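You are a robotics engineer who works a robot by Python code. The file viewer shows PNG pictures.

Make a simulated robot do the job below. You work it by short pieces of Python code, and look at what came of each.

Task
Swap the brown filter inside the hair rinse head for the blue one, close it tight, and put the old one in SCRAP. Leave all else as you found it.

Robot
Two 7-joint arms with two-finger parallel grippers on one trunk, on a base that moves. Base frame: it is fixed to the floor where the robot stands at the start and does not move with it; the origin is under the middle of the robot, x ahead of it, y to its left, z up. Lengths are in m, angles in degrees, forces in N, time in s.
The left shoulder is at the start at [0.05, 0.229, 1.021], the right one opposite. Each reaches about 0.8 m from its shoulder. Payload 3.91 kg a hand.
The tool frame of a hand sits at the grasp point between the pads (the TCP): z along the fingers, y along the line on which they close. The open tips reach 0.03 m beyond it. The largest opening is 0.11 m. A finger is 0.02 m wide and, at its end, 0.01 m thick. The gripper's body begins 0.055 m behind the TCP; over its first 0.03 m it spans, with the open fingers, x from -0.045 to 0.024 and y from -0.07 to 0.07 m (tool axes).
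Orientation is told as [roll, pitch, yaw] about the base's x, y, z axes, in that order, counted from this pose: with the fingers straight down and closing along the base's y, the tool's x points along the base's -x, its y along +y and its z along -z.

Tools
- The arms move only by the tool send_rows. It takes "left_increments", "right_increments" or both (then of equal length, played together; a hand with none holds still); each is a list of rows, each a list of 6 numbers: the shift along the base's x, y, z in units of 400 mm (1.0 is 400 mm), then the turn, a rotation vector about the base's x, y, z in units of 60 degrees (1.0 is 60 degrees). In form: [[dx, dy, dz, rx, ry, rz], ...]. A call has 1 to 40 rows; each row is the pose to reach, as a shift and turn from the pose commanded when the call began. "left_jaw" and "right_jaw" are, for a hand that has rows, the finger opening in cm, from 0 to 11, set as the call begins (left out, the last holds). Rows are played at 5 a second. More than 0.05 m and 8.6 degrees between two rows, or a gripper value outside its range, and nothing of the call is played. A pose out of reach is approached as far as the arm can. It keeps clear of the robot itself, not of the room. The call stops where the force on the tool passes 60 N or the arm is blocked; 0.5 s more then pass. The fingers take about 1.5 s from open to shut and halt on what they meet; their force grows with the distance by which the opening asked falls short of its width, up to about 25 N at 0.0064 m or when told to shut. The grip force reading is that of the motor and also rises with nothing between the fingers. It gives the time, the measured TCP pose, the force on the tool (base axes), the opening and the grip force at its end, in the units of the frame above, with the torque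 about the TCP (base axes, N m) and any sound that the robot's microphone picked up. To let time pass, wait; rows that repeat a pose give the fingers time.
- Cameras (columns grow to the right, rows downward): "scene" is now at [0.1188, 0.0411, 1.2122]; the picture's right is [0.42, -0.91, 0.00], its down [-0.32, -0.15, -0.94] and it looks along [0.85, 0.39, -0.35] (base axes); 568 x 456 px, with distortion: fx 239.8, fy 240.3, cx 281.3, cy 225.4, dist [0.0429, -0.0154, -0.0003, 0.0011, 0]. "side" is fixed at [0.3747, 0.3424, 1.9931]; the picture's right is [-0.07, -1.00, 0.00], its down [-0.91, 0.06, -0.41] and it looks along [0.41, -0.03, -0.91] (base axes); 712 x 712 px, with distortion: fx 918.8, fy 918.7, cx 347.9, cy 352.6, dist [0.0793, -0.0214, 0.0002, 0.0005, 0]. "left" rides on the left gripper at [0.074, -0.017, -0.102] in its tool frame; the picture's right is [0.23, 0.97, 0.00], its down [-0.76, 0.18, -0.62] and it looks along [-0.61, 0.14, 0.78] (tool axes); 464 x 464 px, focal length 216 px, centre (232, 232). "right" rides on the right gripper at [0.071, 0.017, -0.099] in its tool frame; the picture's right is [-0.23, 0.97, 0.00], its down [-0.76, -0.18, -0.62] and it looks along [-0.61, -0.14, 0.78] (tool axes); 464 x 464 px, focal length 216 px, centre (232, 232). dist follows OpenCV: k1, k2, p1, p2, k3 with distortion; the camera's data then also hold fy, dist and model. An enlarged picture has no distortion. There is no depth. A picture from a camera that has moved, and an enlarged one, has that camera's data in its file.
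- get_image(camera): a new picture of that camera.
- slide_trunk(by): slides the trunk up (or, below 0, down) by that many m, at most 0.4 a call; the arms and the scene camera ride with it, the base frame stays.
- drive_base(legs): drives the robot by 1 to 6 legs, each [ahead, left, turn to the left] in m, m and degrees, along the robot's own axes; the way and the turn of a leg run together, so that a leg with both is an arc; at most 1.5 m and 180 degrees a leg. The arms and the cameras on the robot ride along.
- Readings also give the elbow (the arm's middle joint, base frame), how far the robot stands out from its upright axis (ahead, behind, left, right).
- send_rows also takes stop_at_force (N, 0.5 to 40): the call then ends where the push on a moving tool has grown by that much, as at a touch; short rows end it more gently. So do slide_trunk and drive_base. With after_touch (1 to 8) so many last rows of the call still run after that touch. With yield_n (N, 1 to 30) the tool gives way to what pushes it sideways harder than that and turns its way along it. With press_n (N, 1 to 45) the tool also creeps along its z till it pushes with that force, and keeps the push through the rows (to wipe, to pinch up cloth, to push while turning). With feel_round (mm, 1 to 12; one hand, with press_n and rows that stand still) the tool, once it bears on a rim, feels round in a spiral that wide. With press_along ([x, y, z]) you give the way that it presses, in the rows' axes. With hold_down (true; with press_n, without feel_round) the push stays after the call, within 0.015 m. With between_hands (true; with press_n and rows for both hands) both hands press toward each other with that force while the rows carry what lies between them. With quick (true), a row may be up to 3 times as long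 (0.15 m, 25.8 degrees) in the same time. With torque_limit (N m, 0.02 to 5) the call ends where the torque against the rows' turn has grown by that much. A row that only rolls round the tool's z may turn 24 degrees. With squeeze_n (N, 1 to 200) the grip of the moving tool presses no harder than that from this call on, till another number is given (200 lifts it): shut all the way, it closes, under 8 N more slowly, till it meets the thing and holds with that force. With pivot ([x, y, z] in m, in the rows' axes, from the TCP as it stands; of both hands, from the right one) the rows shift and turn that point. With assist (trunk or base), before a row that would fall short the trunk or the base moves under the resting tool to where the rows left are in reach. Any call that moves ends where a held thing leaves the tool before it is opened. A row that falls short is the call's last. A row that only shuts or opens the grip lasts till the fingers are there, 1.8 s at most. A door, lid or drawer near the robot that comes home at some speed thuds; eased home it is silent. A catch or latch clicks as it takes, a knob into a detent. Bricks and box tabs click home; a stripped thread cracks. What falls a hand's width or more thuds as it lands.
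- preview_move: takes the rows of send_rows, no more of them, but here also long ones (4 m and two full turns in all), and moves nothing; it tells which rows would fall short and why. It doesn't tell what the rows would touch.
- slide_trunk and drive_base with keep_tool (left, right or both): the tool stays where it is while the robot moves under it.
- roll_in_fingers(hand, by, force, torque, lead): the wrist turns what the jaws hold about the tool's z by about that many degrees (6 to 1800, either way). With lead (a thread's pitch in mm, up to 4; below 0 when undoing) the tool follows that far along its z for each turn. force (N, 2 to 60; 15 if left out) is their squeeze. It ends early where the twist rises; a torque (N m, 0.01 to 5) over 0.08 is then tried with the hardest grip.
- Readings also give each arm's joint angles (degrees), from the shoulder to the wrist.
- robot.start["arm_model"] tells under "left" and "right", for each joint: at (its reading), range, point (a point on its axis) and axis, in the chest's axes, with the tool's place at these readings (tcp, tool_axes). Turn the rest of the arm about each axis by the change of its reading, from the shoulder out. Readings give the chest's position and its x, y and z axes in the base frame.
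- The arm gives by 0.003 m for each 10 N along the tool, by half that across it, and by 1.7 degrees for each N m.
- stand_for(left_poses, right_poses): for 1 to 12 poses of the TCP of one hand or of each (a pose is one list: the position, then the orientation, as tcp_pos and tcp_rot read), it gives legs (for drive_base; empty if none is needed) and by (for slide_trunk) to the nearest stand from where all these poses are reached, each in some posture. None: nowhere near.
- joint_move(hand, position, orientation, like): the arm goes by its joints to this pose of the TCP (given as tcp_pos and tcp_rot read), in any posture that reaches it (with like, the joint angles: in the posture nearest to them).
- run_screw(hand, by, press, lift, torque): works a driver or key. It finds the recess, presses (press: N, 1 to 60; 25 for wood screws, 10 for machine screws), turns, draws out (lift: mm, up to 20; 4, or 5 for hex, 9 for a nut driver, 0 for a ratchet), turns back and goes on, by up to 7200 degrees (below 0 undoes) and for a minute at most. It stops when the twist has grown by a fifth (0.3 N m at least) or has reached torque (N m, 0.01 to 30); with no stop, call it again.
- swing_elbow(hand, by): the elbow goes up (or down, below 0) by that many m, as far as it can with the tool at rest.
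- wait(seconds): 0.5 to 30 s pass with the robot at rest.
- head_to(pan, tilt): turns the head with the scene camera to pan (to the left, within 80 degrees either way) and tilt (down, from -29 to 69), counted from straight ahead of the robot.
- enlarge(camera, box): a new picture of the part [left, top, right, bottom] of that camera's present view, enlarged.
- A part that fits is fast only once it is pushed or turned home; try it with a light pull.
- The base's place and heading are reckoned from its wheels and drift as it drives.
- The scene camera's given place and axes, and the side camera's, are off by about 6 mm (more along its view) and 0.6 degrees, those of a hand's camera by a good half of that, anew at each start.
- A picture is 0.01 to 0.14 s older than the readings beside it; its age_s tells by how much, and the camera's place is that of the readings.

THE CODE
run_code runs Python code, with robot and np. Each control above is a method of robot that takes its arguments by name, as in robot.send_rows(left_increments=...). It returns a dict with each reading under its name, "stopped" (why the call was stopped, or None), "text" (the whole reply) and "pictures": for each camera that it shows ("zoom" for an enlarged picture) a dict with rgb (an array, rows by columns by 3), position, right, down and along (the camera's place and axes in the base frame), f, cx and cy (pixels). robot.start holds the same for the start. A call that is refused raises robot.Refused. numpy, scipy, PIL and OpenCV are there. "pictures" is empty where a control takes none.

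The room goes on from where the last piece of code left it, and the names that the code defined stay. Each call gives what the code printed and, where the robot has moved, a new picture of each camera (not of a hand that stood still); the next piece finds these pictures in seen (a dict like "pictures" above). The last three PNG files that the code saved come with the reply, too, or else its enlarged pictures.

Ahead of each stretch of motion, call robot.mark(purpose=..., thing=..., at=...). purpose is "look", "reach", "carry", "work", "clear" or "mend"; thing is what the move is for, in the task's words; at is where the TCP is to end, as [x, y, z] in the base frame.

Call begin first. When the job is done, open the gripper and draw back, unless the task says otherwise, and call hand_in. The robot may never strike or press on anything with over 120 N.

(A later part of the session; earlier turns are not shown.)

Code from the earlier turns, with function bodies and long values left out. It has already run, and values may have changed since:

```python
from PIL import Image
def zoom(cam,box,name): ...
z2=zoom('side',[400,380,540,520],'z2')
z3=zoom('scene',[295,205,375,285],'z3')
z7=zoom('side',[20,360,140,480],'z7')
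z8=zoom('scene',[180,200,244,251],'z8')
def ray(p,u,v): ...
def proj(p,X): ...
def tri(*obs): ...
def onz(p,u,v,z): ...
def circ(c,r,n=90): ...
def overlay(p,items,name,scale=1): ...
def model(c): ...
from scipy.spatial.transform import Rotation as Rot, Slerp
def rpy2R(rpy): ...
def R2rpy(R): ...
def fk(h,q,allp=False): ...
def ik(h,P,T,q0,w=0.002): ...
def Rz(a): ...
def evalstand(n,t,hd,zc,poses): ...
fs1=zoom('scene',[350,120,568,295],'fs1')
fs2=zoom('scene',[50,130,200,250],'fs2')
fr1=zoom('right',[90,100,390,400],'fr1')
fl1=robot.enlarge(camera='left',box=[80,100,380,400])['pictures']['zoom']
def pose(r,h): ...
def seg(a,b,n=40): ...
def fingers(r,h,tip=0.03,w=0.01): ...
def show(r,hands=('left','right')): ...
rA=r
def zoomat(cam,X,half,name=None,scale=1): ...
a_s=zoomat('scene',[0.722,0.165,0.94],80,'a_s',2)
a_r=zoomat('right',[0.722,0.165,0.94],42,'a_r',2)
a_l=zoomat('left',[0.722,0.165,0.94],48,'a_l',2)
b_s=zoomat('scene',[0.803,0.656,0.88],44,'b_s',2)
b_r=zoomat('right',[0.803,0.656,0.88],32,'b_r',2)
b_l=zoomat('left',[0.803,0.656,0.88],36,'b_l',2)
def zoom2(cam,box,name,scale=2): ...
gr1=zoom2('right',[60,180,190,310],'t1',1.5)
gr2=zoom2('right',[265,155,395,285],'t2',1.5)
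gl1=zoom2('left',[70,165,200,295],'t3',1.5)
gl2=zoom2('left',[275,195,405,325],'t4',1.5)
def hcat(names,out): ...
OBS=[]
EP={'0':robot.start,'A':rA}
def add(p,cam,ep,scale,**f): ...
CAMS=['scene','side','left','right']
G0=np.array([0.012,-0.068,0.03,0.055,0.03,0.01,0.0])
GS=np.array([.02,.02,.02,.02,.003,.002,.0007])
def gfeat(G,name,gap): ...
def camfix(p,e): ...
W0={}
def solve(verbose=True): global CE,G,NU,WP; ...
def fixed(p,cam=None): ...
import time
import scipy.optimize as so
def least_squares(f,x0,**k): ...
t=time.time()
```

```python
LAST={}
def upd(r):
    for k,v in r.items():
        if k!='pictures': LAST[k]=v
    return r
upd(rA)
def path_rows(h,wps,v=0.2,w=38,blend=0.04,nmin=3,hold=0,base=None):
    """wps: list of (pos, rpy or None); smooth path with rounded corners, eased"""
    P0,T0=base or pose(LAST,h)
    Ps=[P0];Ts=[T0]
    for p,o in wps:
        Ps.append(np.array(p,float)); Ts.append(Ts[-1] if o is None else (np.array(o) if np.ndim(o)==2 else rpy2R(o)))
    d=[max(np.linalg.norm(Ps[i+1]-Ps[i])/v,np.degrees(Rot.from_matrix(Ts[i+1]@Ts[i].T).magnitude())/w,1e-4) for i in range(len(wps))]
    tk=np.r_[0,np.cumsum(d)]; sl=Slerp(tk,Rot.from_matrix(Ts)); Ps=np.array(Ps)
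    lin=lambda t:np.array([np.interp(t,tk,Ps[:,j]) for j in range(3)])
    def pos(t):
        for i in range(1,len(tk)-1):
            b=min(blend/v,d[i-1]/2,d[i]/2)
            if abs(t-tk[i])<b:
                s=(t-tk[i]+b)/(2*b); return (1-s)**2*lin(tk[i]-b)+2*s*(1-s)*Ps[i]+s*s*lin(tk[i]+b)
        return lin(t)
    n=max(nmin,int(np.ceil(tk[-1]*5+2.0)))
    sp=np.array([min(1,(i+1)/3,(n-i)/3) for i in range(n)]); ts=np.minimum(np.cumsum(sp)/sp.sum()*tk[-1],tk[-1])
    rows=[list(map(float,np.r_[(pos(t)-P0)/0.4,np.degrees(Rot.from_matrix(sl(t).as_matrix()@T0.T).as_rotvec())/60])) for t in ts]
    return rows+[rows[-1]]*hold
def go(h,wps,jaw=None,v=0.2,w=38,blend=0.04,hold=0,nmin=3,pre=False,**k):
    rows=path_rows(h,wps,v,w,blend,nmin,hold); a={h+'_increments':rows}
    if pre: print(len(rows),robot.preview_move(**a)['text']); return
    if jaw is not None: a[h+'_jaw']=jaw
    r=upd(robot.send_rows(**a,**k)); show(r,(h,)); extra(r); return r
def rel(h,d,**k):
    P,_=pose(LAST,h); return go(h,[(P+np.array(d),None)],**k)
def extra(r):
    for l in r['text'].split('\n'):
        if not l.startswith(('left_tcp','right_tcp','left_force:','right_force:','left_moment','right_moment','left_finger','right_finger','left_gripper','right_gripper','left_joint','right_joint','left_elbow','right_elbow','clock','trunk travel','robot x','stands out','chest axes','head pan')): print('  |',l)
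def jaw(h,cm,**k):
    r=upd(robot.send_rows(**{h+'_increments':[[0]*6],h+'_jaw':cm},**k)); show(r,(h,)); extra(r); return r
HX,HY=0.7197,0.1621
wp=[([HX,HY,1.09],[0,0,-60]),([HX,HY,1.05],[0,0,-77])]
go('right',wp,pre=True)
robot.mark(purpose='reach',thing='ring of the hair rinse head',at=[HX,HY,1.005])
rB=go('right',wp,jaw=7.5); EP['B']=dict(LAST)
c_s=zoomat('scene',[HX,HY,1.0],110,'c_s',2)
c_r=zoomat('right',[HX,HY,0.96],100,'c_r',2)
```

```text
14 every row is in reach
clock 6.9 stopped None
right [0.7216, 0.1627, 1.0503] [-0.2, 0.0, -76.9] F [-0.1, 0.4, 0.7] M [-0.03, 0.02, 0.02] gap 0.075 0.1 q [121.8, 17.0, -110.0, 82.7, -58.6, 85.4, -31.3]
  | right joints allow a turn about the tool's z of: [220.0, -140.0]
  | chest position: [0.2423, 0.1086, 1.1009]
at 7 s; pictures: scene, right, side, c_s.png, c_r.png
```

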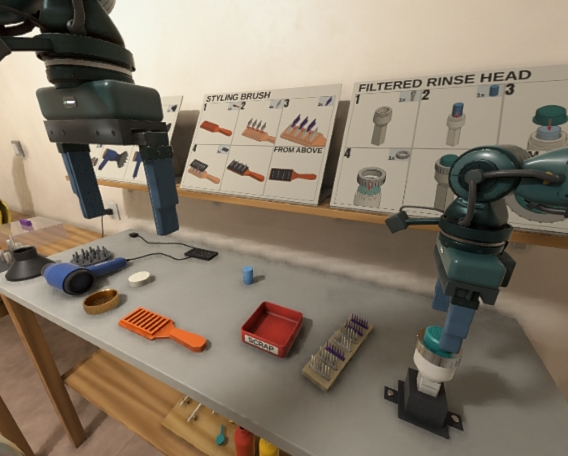

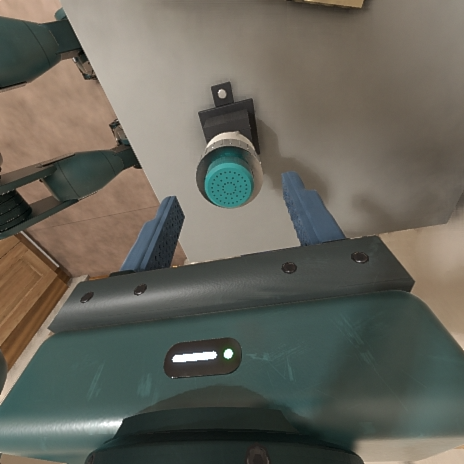

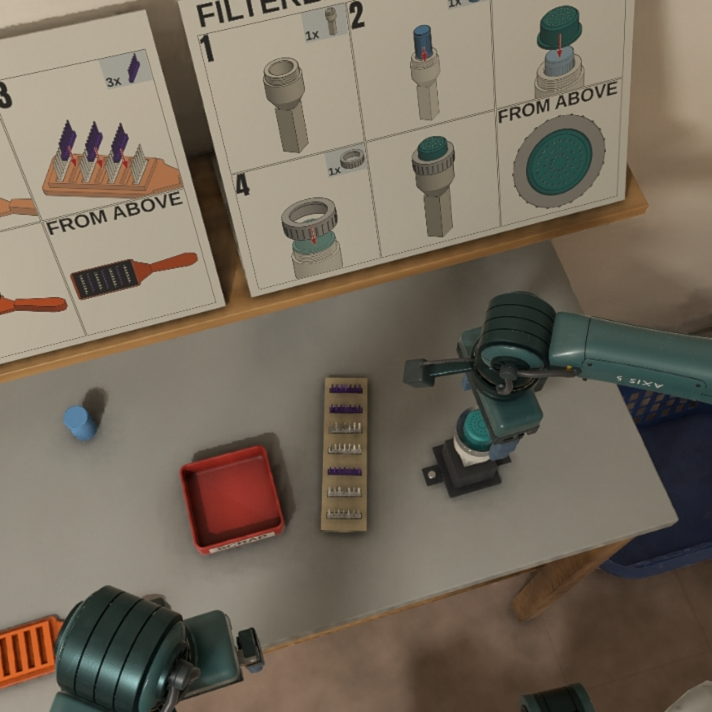

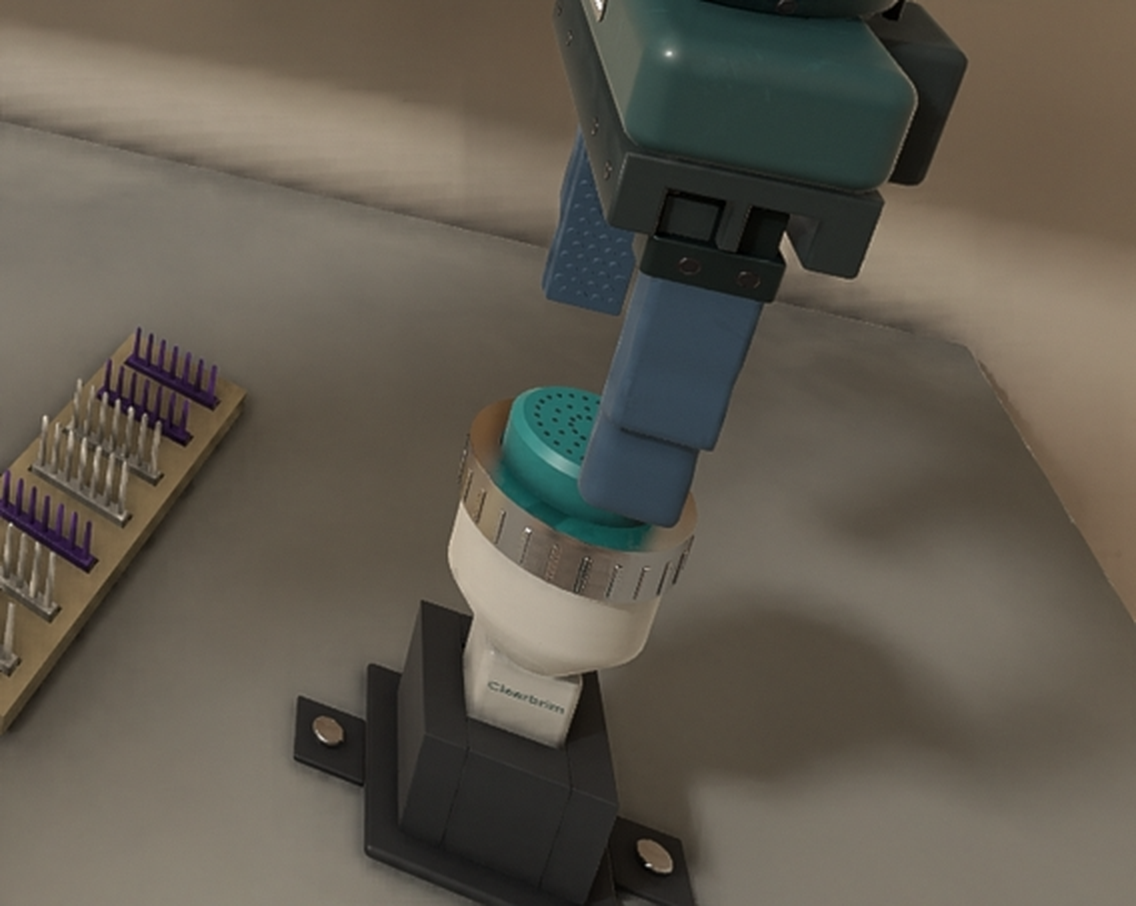

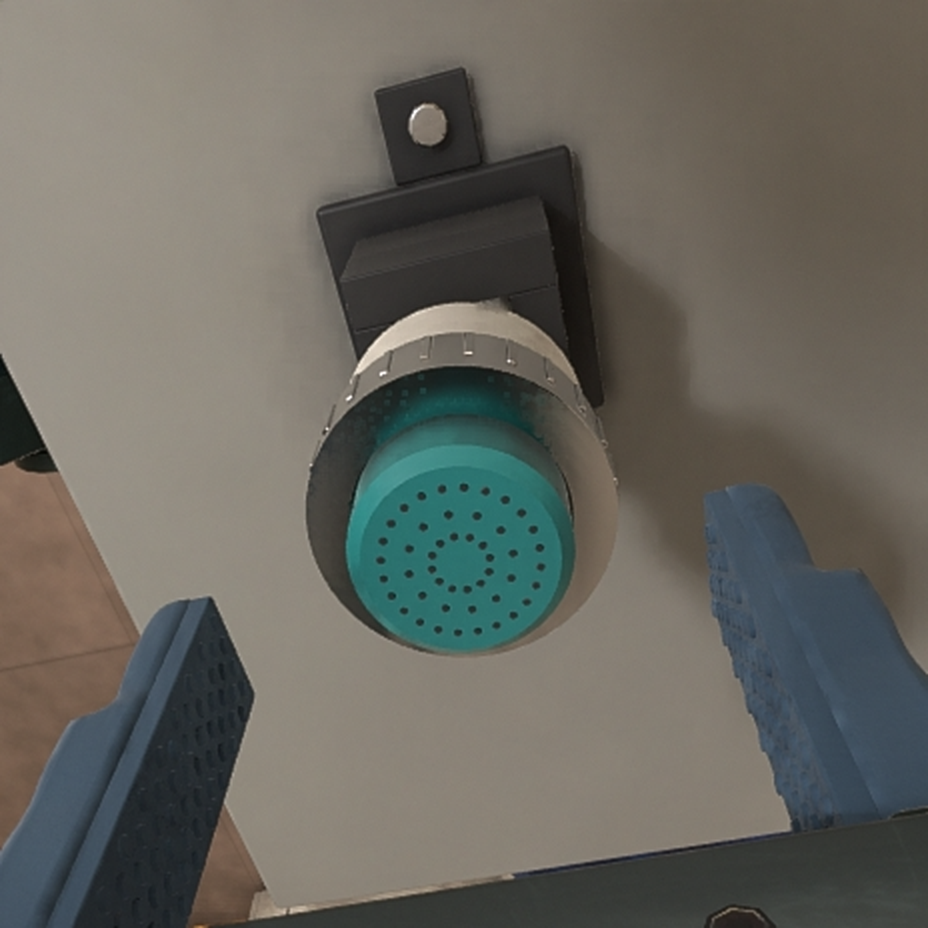

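```python
add(c_r,'right','B',2,cap=(461,563.5),boltL=(427,124),blkL=(341,280),blkLB=(550,234),gr_mn=(211,596),gr_mf=(256,694),gr_pn=(704,493))
add(c_s,'scene','B',2,boltL=(328,730),boltR=(655,856),blkL=(423,735),blkR=(618,805),blkLB=(422,600),gr_pn=(546,299),gr_pf=(621,317))
solve()
def model(c):
    x,y,z=c
    return [(circ([x,y,z],0.0168),'yellow'),(circ([x,y,z-.003],0.0197),'yellow'),(circ([x,y,z-.0145],0.0278),'red'),(circ([x,y,z-.0315],0.0278),'red'),(circ([x,y,z-.06],0.026),'blue')]
overlay(fixed(a_s),model(WP['cap']),'o1',2); overlay(fixed(c_r),model(WP['cap']),'o2',2)
```

```text
scene [0.7433 7.2452 8.0827] [ 0.0924 -0.0559 -0.1235]
side [2.6307 4.7705 6.3038] [ 0.0594  0.0252 -0.1907]
left [ 1.0804 -0.4488 -4.6253] [0.4087 0.2106 0.5084]
right [ -1.3824   0.6064 -10.7489] [-0.5215  0.4528 -0.4213]
G [ 0.0229 -0.0628  0.0253  0.046   0.0317  0.0099  0.0011] [0.0002 0.0019 0.0001 0.0001 0.0019 0.0001 0.0001] odo [0.0001 0.0001 0.0004]
blkL [0.6898 0.1822 0.8982] [0.0005 0.0004 0.0021]
blkLB [0.7392 0.1932 0.8981] [0.0005 0.0004 0.0021]
blkR [0.7013 0.1329 0.8982] [0.0005 0.0004 0.0021]
blue [0.8003 0.6516 0.8993] [0.0011 0.0015 0.0024]
boltL [0.7098 0.2091 0.854 ] [0.0005 0.0004 0.0021]
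boltR [0.7308 0.1171 0.854 ] [0.0006 0.0005 0.0021]
cap [0.7199 0.1631 1.0049] [0.0004 0.0004 0.002 ]
rms 1.6679194717457275 [('scene', '0', 'gl_pn', array([-2.9,  1. ])), ('right', 'A', 'gr_mn', array([-3.3, -3.9])), ('right', 'A', 'gr_mf', array([-3.2, -1.8])), ('right', 'A', 'gr_pn', array([-2.2, -3.3])), ('right', 'A', 'gr_pf', array([-2.5, -5.1])), ('right', 'B', 'gr_mn', array([7.4, 5.5])), ('right', 'B', 'gr_mf', array([6.2, 6.7])), ('right', 'B', 'gr_pn', array([6.4, 7.3]))]
{('0', 'left'): array([-0.5,  0.2,  0.5]), ('0', 'right'): array([ 0.5, -0.2, -0.3]), ('0', 'scene'): array([ 0. , -0. , -0.1]), ('A', 'left'): array([0.5, 0.4, 0.3]), ('A', 'right'): array([-0.8, -0.2, -0.5]), ('A', 'scene'): array([-0. ,  0.1, -0.2]), ('B', 'right'): array([ 0.4, -0.2,  0.1]), ('B', 'scene'): array([ 0. , -0.1,  0.2])}
at 7 s; pictures: o1.png, o2.png
```

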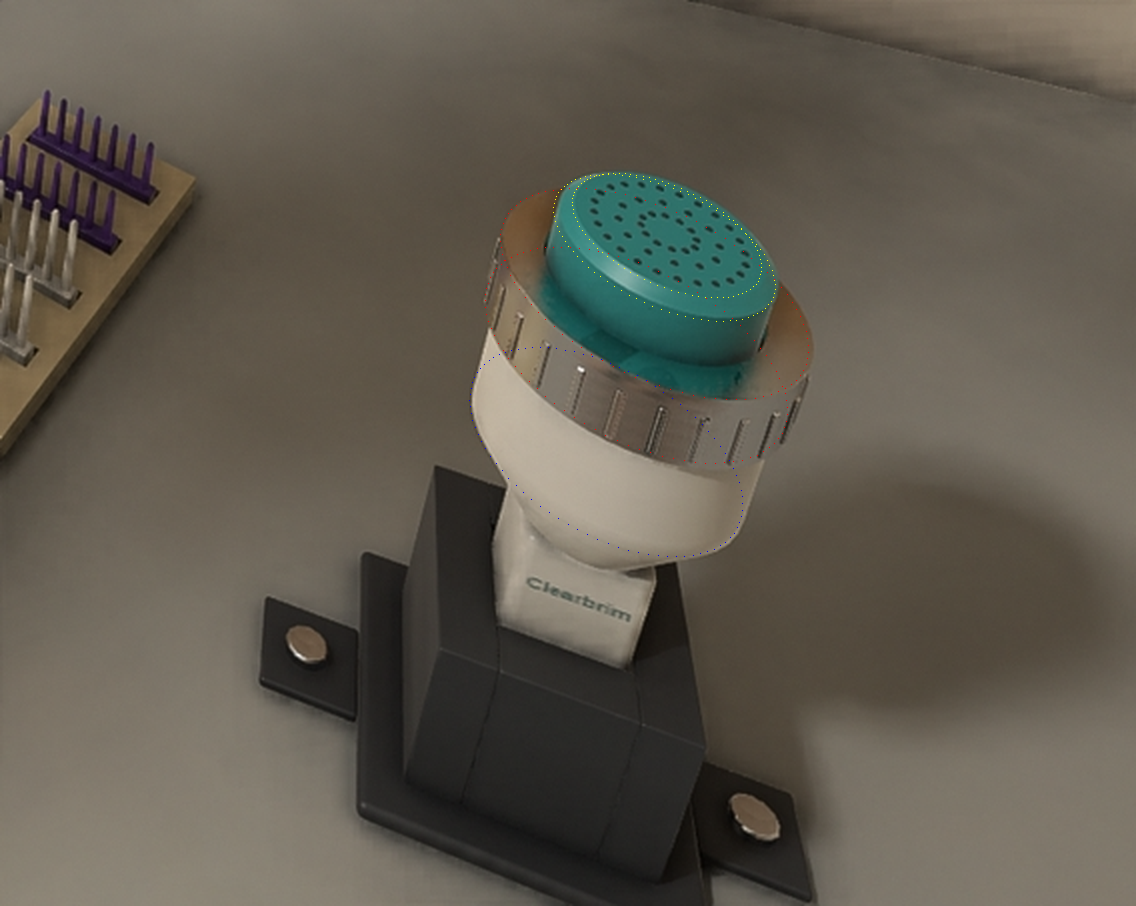

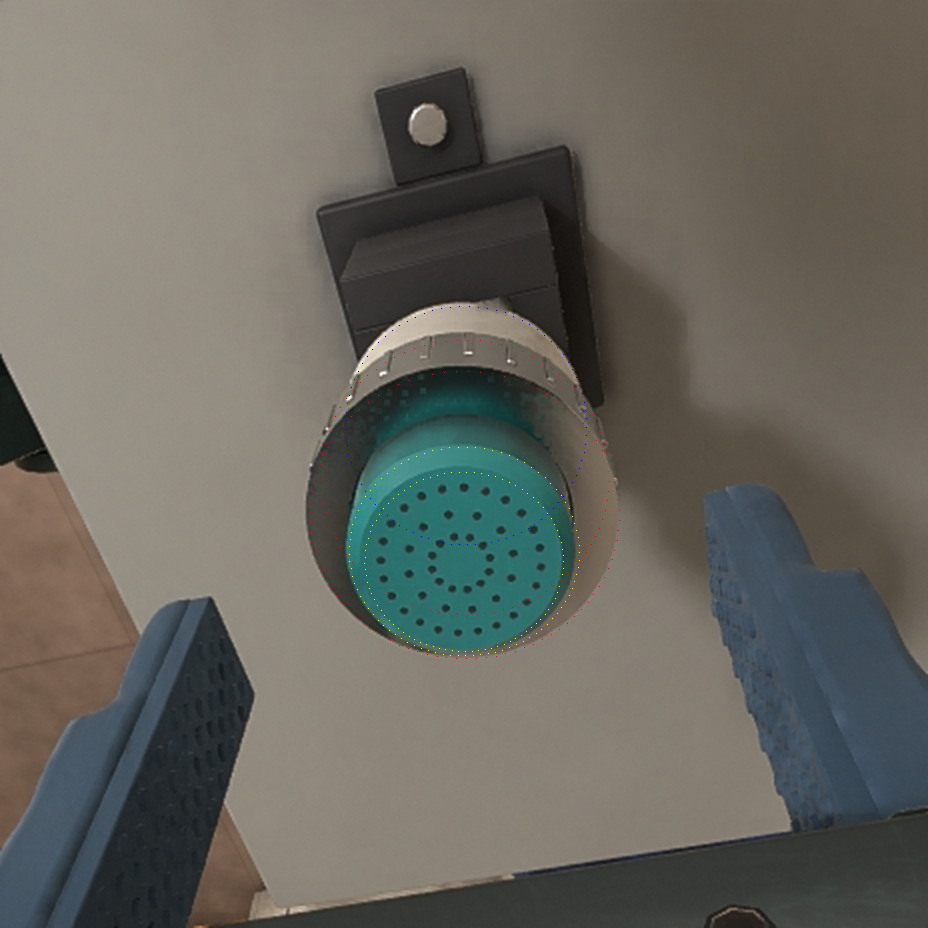

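```python
def rd():
    return upd(robot.get_image(camera='right'))
r=rd(); show(r); print(r['pictures']['right']['position'],c_r['position'])
EP['B']=dict(LAST)
for e,p in (('0',fr1),('A',gr1),('B',c_r)):
    P,T=pose(EP[e],'right'); print(e,T.T@(np.array(p['position'])-P),T.T@np.array(p['along']))
for e,p in (('0',fl1),('A',gl1)):
    P,T=pose(EP[e],'left'); print(e,T.T@(np.array(p['position'])-P),T.T@np.array(p['along']))
```

```text
Traceback (most recent call last):
  File "code18", line 4, in <module>
    r=rd(); show(r); print(r['pictures']['right']['position'],c_r['position'])
            ~~~~^^^
  File "code10", line 3, in show
    print('clock',r['clock'],'stopped',r['stopped'])
                  ~^^^^^^^^^
KeyError: 'clock'
at 7 s; pictures: none, as the robot has not moved
```

```python
print(r.keys(), r['text']); print(r['pictures']['right']['position'],c_r['position'],{k:v['position'] for k,v in rB['pictures'].items()})
for e,p in (('0',fr1),('A',gr1),('B',c_r)):
    P,T=pose(EP[e],'right'); print(e,T.T@(np.array(p['position'])-P),T.T@np.array(p['along']))
for e,p in (('0',fl1),('A',gl1)):
    P,T=pose(EP[e],'left'); print(e,T.T@(np.array(p['position'])-P),T.T@np.array(p['along']))
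pv=robot.preview_move(right_increments=[[0]*6]); print(pv.keys())
```

```text
dict_keys(['stopped', 'text', 'taken', 'pictures']) taken
[0.722  0.2381 1.1494] [0.722  0.2381 1.1494] {}
0 [ 0.0703  0.0175 -0.0982] [-0.6072 -0.1403  0.7821]
A [ 0.0702  0.0188 -0.0994] [-0.6053 -0.1405  0.7836]
B [ 0.0733  0.0171 -0.0992] [-0.6072 -0.14    0.7821]
0 [ 0.0752 -0.02   -0.1018] [-0.6071  0.1438  0.7815]
A [ 0.075  -0.0201 -0.1032] [-0.6069  0.1433  0.7817]
dict_keys(['stopped', 'text', 'every row is in reach', 'pictures'])
at 7 s; pictures: scene, side
```

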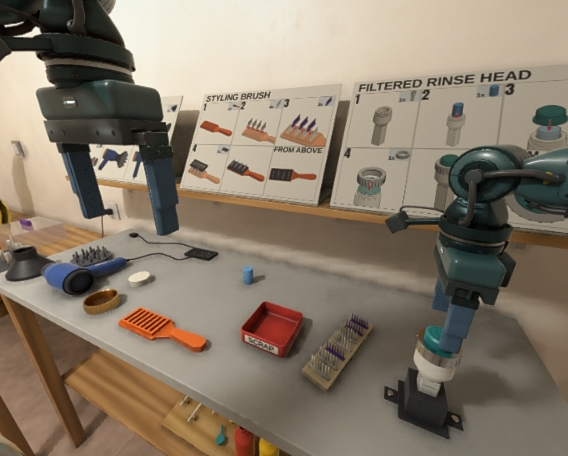

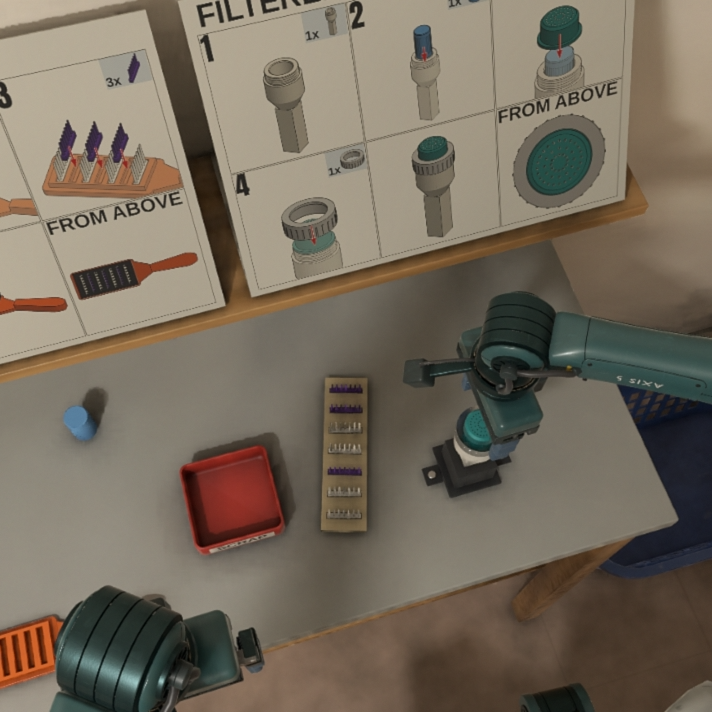

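```python
def camR(p):
    R=np.array([p['right'],p['down'],p['along']],float).T; U,_,Vt=np.linalg.svd(R); return U@Vt
MNT={'right':(np.array([0.071,0.017,-0.099]),Rot.from_matrix([pose(EP[e],'right')[1].T@camR(p) for e,p in (('0',fr1),('A',gr1),('B',c_r))]).mean().as_matrix()),
     'left':(np.array([0.074,-0.017,-0.102]),Rot.from_matrix([pose(EP[e],'left')[1].T@camR(p) for e,p in (('0',fl1),('A',gl1))]).mean().as_matrix())}
def cam2tcp(p,h):
    T=camR(p)@MNT[h][1].T; return np.array(p.get('raw_position',p['position']))-T@MNT[h][0],T
def best(r,h,p):
    P1,T1=pose(r,h); P2,T2=cam2tcp(p,h); return (P1+P2)/2,Rot.from_matrix([T1,T2]).mean().as_matrix()
def mount(p,h,P,T):
    p.setdefault('raw_position',np.array(p['position'])); R=T@MNT[h][1]
    p.update(position=P+T@MNT[h][0],right=R[:,0],down=R[:,1],along=R[:,2])
def epoch(name,r,**pics):
    e={k:v for k,v in r.items() if k!='pictures'}
    for h,ps in pics.items():
        P,T=best(r,h,ps[0]); print(name,h,r[h+'_tcp_pos'],cam2tcp(ps[0],h)[0]); e[h+'_tcp_pos']=P; e[h+'_tcp_rot']=R2rpy(T)
        for p in ps: mount(p,h,P,T)
    EP[name]=e
epoch('0',robot.start,right=[fr1],left=[fl1]); epoch('A',rA,right=[a_r,b_r,gr1,gr2],left=[a_l,b_l,gl1,gl2]); epoch('B',rB,right=[c_r])
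solve()
def fkw(r,h):
    p,T=fk(h,r[h+'_joint angles']); C=np.array(r['chest axes']).T; return np.array(r['chest position'])+C@p
print(fkw(rA,'right'),fkw(rB,'right'),fkw(rA,'left'),fkw(rB,'left'),rB['left_tcp_pos'])
print(EP['B']['right_tcp_pos']+NU['B','right'][:3],EP['B']['right_tcp_rot'])
```

```text
0 right [0.4149, -0.0068, 1.1338] [ 0.4157 -0.0063  1.1331]
0 left [0.285, 0.3045, 1.1383] [0.2838 0.3016 1.1381]
A right [0.6485, 0.1944, 1.212] [0.6487 0.1962 1.2123]
A left [0.4524, 0.4688, 1.2166] [0.4522 0.4655 1.2178]
B right [0.7216, 0.1627, 1.0503] [0.7213 0.1649 1.0505]
scene [0.9436 6.8818 9.2395] [ 0.109  -0.0119 -0.2424]
side [1.936  2.2207 9.3437] [-0.039   0.1108 -0.1462]
left [-1.5901 -0.8525 -6.7663] [0.2228 0.1731 0.3432]
right [  0.7438   1.6391 -11.1381] [-0.2862  0.1483 -0.4355]
G [ 0.0232 -0.0636  0.0251  0.0457  0.0302  0.0097  0.0007] [0.0002 0.0019 0.0001 0.0001 0.0019 0.0001 0.0001] odo [-0.0007 -0.001   0.0018]
blkL [0.69   0.1819 0.9004] [0.0005 0.0004 0.0021]
blkLB [0.7392 0.1927 0.9003] [0.0005 0.0004 0.0021]
blkR [0.7013 0.1327 0.9005] [0.0005 0.0004 0.0021]
blue [0.8008 0.6493 0.9006] [0.0011 0.0015 0.0024]
boltL [0.7098 0.2086 0.8565] [0.0005 0.0004 0.0021]
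boltR [0.7307 0.1169 0.8565] [0.0006 0.0005 0.0021]
cap [0.7203 0.1629 1.0066] [0.0004 0.0004 0.002 ]
rms 0.561567803877918 [('right', 'A', 'gr_pf', array([-0.1, -2.2]))]
{('0', 'left'): array([ 0.1, -0.2, -0.1]), ('0', 'right'): array([-0.1,  0.2, -0. ]), ('0', 'scene'): array([-0.1,  0. ,  0.1]), ('A', 'left'): array([ 0.2,  0.5, -0.1]), ('A', 'right'): array([ 0.2, -0. ,  0.2]), ('A', 'scene'): array([-0. , -0. , -0.1]), ('B', 'right'): array([-0.4, -0.4,  0.1]), ('B', 'scene'): array([ 0.1,  0. , -0. ])}
[0.6495 0.1947 1.2133] [0.7214 0.1632 1.0504] [0.452  0.4679 1.2182] [0.4522 0.4683 1.2182] [0.4526, 0.4689, 1.2168]
[0.721  0.1634 1.0505] [ -0.1768  -0.0258 -76.9165]
at 7 s; pictures: none, as the robot has not moved
```

```python
base=(EP['B']['right_tcp_pos']+NU['B','right'][:3],rpy2R(EP['B']['right_tcp_rot']))
r=go('right',[([0.7203,0.1629,1.0067],[0,0,-77])],v=0.1,pre=False) if False else None
rows=path_rows('right',[([0.7203,0.1629,1.0067],[0,0,-77])],v=0.1,base=base)
r=upd(robot.send_rows(right_increments=rows,right_jaw=6.8)); show(r,('right',))
r=jaw('right',0)
d_r=zoomat('right',[HX,HY,0.99],100,'d_r',2)
```

```text
clock 8.3 stopped None
right [0.7208, 0.1619, 1.0071] [0.3, 0.2, -77.0] F [-0.4, 0.0, -0.1] M [-0.03, -0.02, 0.02] gap 0.068 0.1 q [118.4, 17.9, -111.9, 86.7, -62.2, 80.3, -29.0]
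clock 9.3 stopped None
right [0.7209, 0.1618, 1.0072] [0.3, 0.2, -77.0] F [0.4, -0.6, 1.0] M [0.0, 0.04, -0.01] gap 0.0555 25.3 q [118.4, 17.9, -111.9, 86.7, -62.2, 80.3, -29.0]
  | left_mean force: [-0.05, -0.06, 0.02]
  | right_mean force: [-0.16, -0.25, -0.01]
  | right joints allow a turn about the tool's z of: [220.0, -150.0]
  | chest position: [0.2422, 0.1086, 1.1009]
at 9 s; pictures: scene, right, side, d_r.png
```

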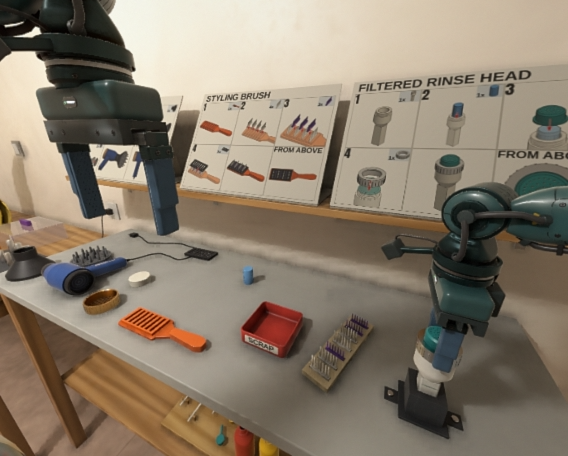

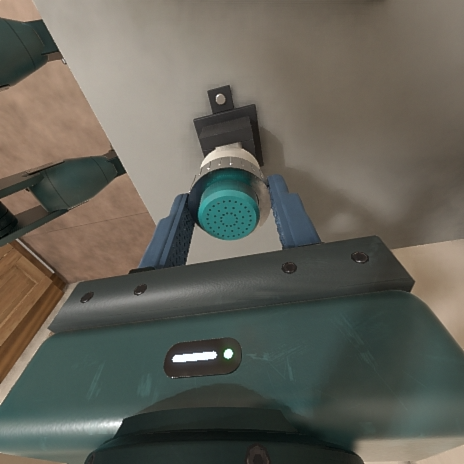

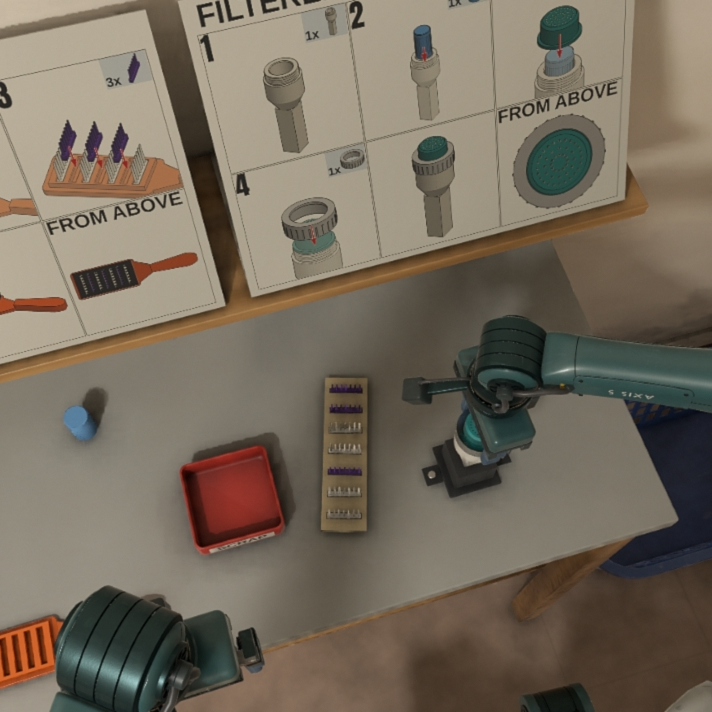

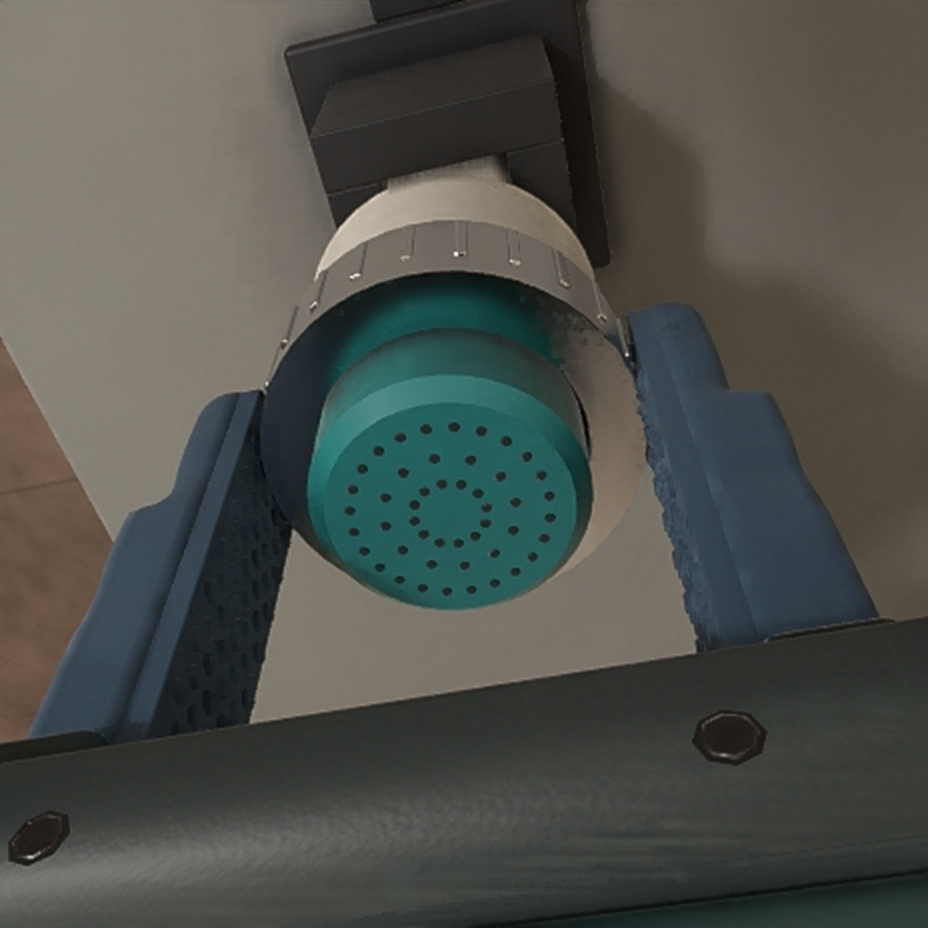

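```python
from scipy import ndimage as ndi
def toolcam(p,h):
    q=dict(p); mount(q,h,np.zeros(3),np.eye(3)); return fixed(q,h)
def holes(p,amin=3,amax=200):
    im=p['rgb'].astype(float); teal=(im[...,1]>im[...,0]*1.35)&(im[...,1]>im[...,2]*0.95)&(im[...,1]>35)
    l,n=ndi.label(teal); big=ndi.binary_fill_holes(l==(np.argmax(np.bincount(l.ravel())[1:])+1)); big=ndi.binary_erosion(big,iterations=3)
    g=im[...,1]; bg=ndi.median_filter(g,15); dk=(g<0.68*bg)&big
    l,n=ndi.label(dk); out=[]
    for i in range(1,n+1):
        m=l==i
        if amin<=m.sum()<=amax:
            c=ndi.center_of_mass((bg-g)*ndi.binary_dilation(m)); out.append((c[1],c[0]))
    return np.array(out)
def capfit(p,z):
    H=holes(p); X=np.array([onz(p,u,v,z) for u,v in H])[:,:2]; c=np.median(X,0); c=X.mean(0)
    for it in range(4):
        rr=np.linalg.norm(X-c,axis=1); o=X[(rr>0.0115)&(rr<0.0162)]
        s=np.linalg.lstsq(np.c_[2*o,np.ones(len(o))],(o**2).sum(1),rcond=None)[0]; c=s[:2]; R=np.sqrt(s[2]+c@c)
    return c,R,len(o),np.std(np.linalg.norm(o-c,axis=1))
for p,c in ((a_r,'right'),(a_s,'scene'),(c_r,'right'),(z2,'side')): print(capfit(fixed(p,c),1.0066))
print('tool',capfit(toolcam(d_r,'right'),0.0))
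```

```text
(array([0.7198, 0.1628]), np.float64(0.013424943560639491), 24, np.float64(1.3874561453521277e-05))
(array([0.7207, 0.1628]), np.float64(0.01348006743338724), 24, np.float64(2.86420853513158e-05))
(array([0.7206, 0.1634]), np.float64(0.013423446450711956), 24, np.float64(1.7443093159260487e-05))
(array([0.7203, 0.1631]), np.float64(0.013459890182508682), 24, np.float64(9.776408121963392e-06))
tool (array([ 0.0011, -0.0001]), np.float64(0.013314970340813392), 24, np.float64(2.4244275144362172e-05))
at 9 s; pictures: none, as the robot has not moved
```

```python
robot.mark(purpose='work',thing='ring of the hair rinse head',at=[0.7205,0.1625,1.014])
r=upd(robot.roll_in_fingers(hand='right',by=-360,force=25,torque=1.5,lead=-3)); show(r,('right',)); extra(r)
e_s=zoomat('scene',[HX,HY,0.98],70,'e_s',2)
e_r=zoomat('right',[HX,HY,0.99],100,'e_r',2)
```

```text
clock 32.6 stopped None
right [0.7205, 0.1625, 1.0099] [0.5, 0.6, -77.4] F [-0.2, -0.6, 0.2] M [0.03, -0.01, -0.02] gap 0.0699 0.0 q [105.1, 20.9, -92.6, 86.7, -76.4, 92.9, -23.8]
  | left_mean force: [0.24, -0.27, -0.15]
  | right_mean force: [-0.16, -0.08, 0.01]
  | chest position: [0.2422, 0.1086, 1.1009]
  | fingers rolled: -360.0
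  | strokes: 4
at 33 s; pictures: scene, right, side, e_s.png, e_r.png
```

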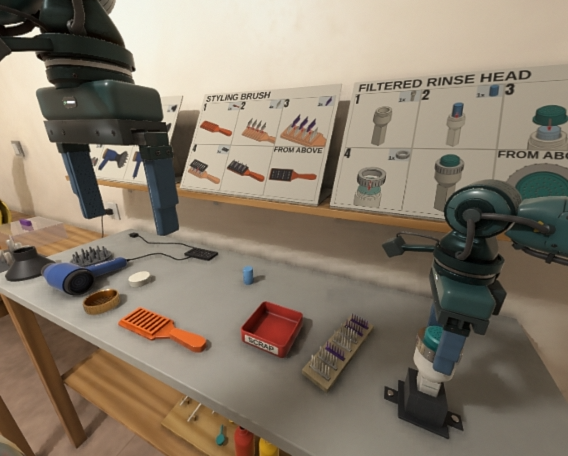

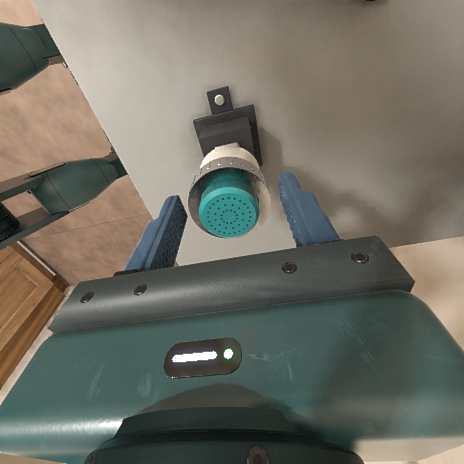

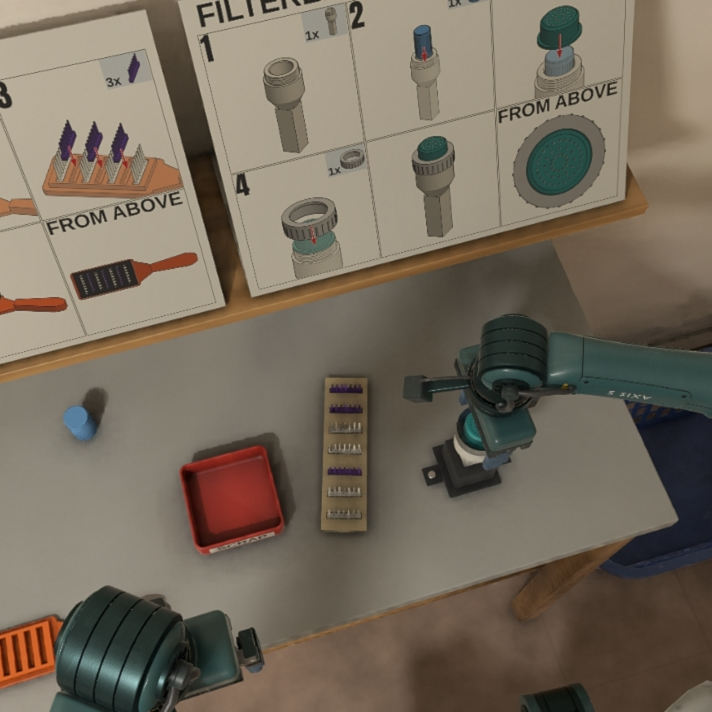

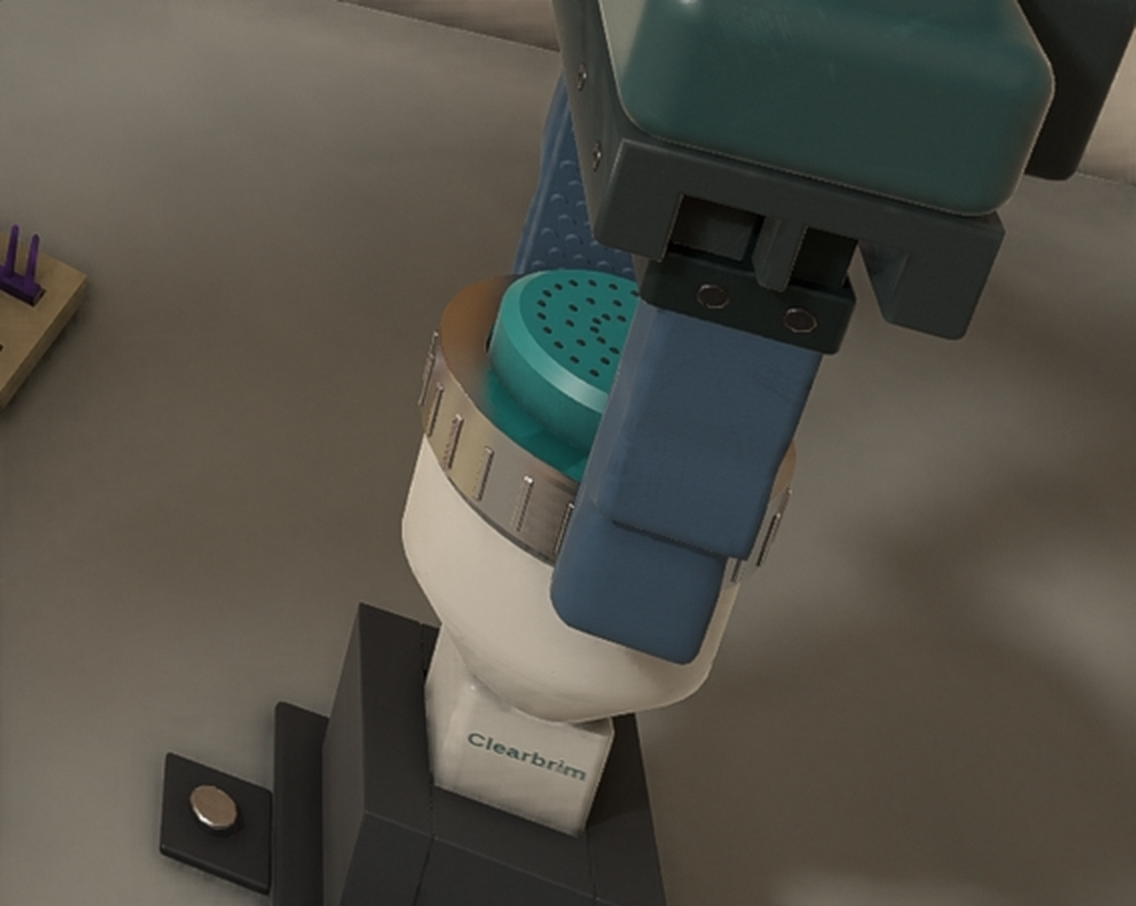

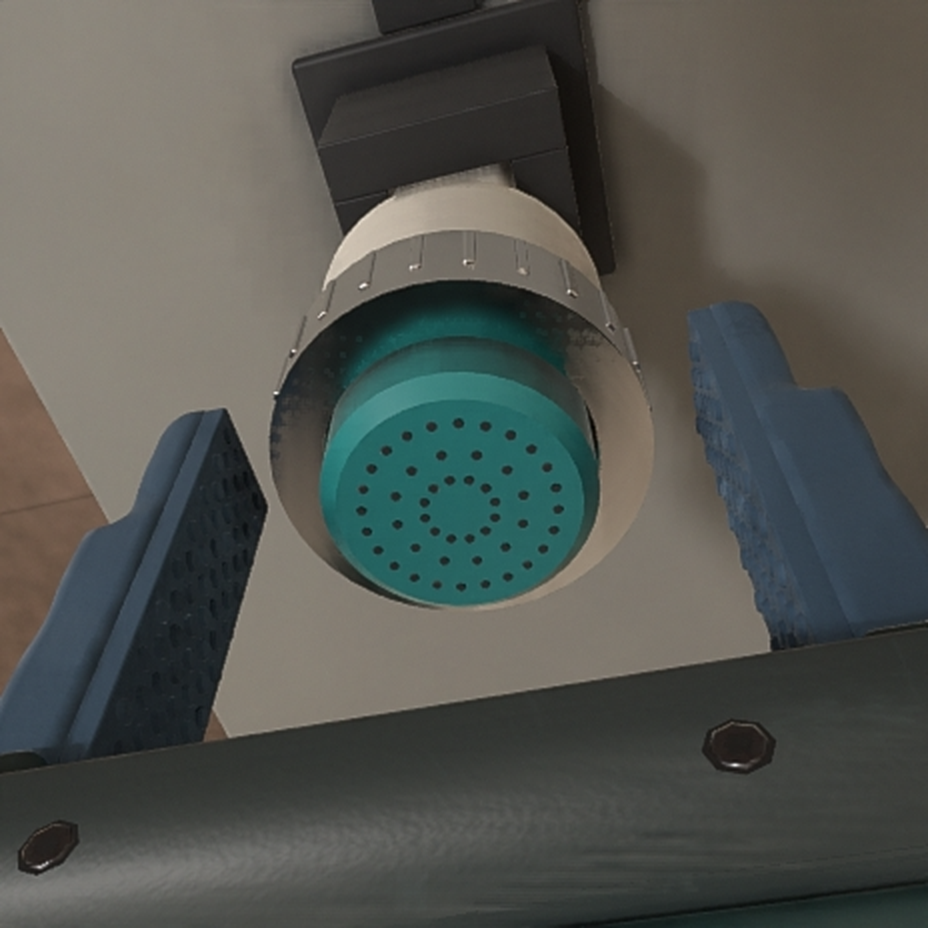

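```python
r=upd(robot.roll_in_fingers(hand='right',by=-900,force=25,torque=1.5,lead=-3)); show(r,('right',)); extra(r); rOff=r
f_s=zoomat('scene',[HX,HY,0.98],70,'f_s',2)
f_r=zoomat('right',[HX,HY,0.99],100,'f_r',2)
f_l=zoomat('left',[HX,HY,0.96],48,'f_l',2)
```

```text
clock 56.0 stopped it has come off its thread and is still held
right [0.7185, 0.1605, 1.0191] [0.6, -0.4, 52.1] F [0.2, -0.3, -0.2] M [-0.04, 0.01, 0.02] gap 0.0551 24.7 q [97.0, 20.5, -79.9, 86.3, -83.7, 102.2, -152.1]
  | chest position: [0.2427, 0.1083, 1.0994]
  | fingers rolled: -490.0
  | strokes: 4
  | stopped: it has come off its thread and is still held
at 56 s; pictures: scene, right, side, f_s.png, f_r.png, f_l.png
```

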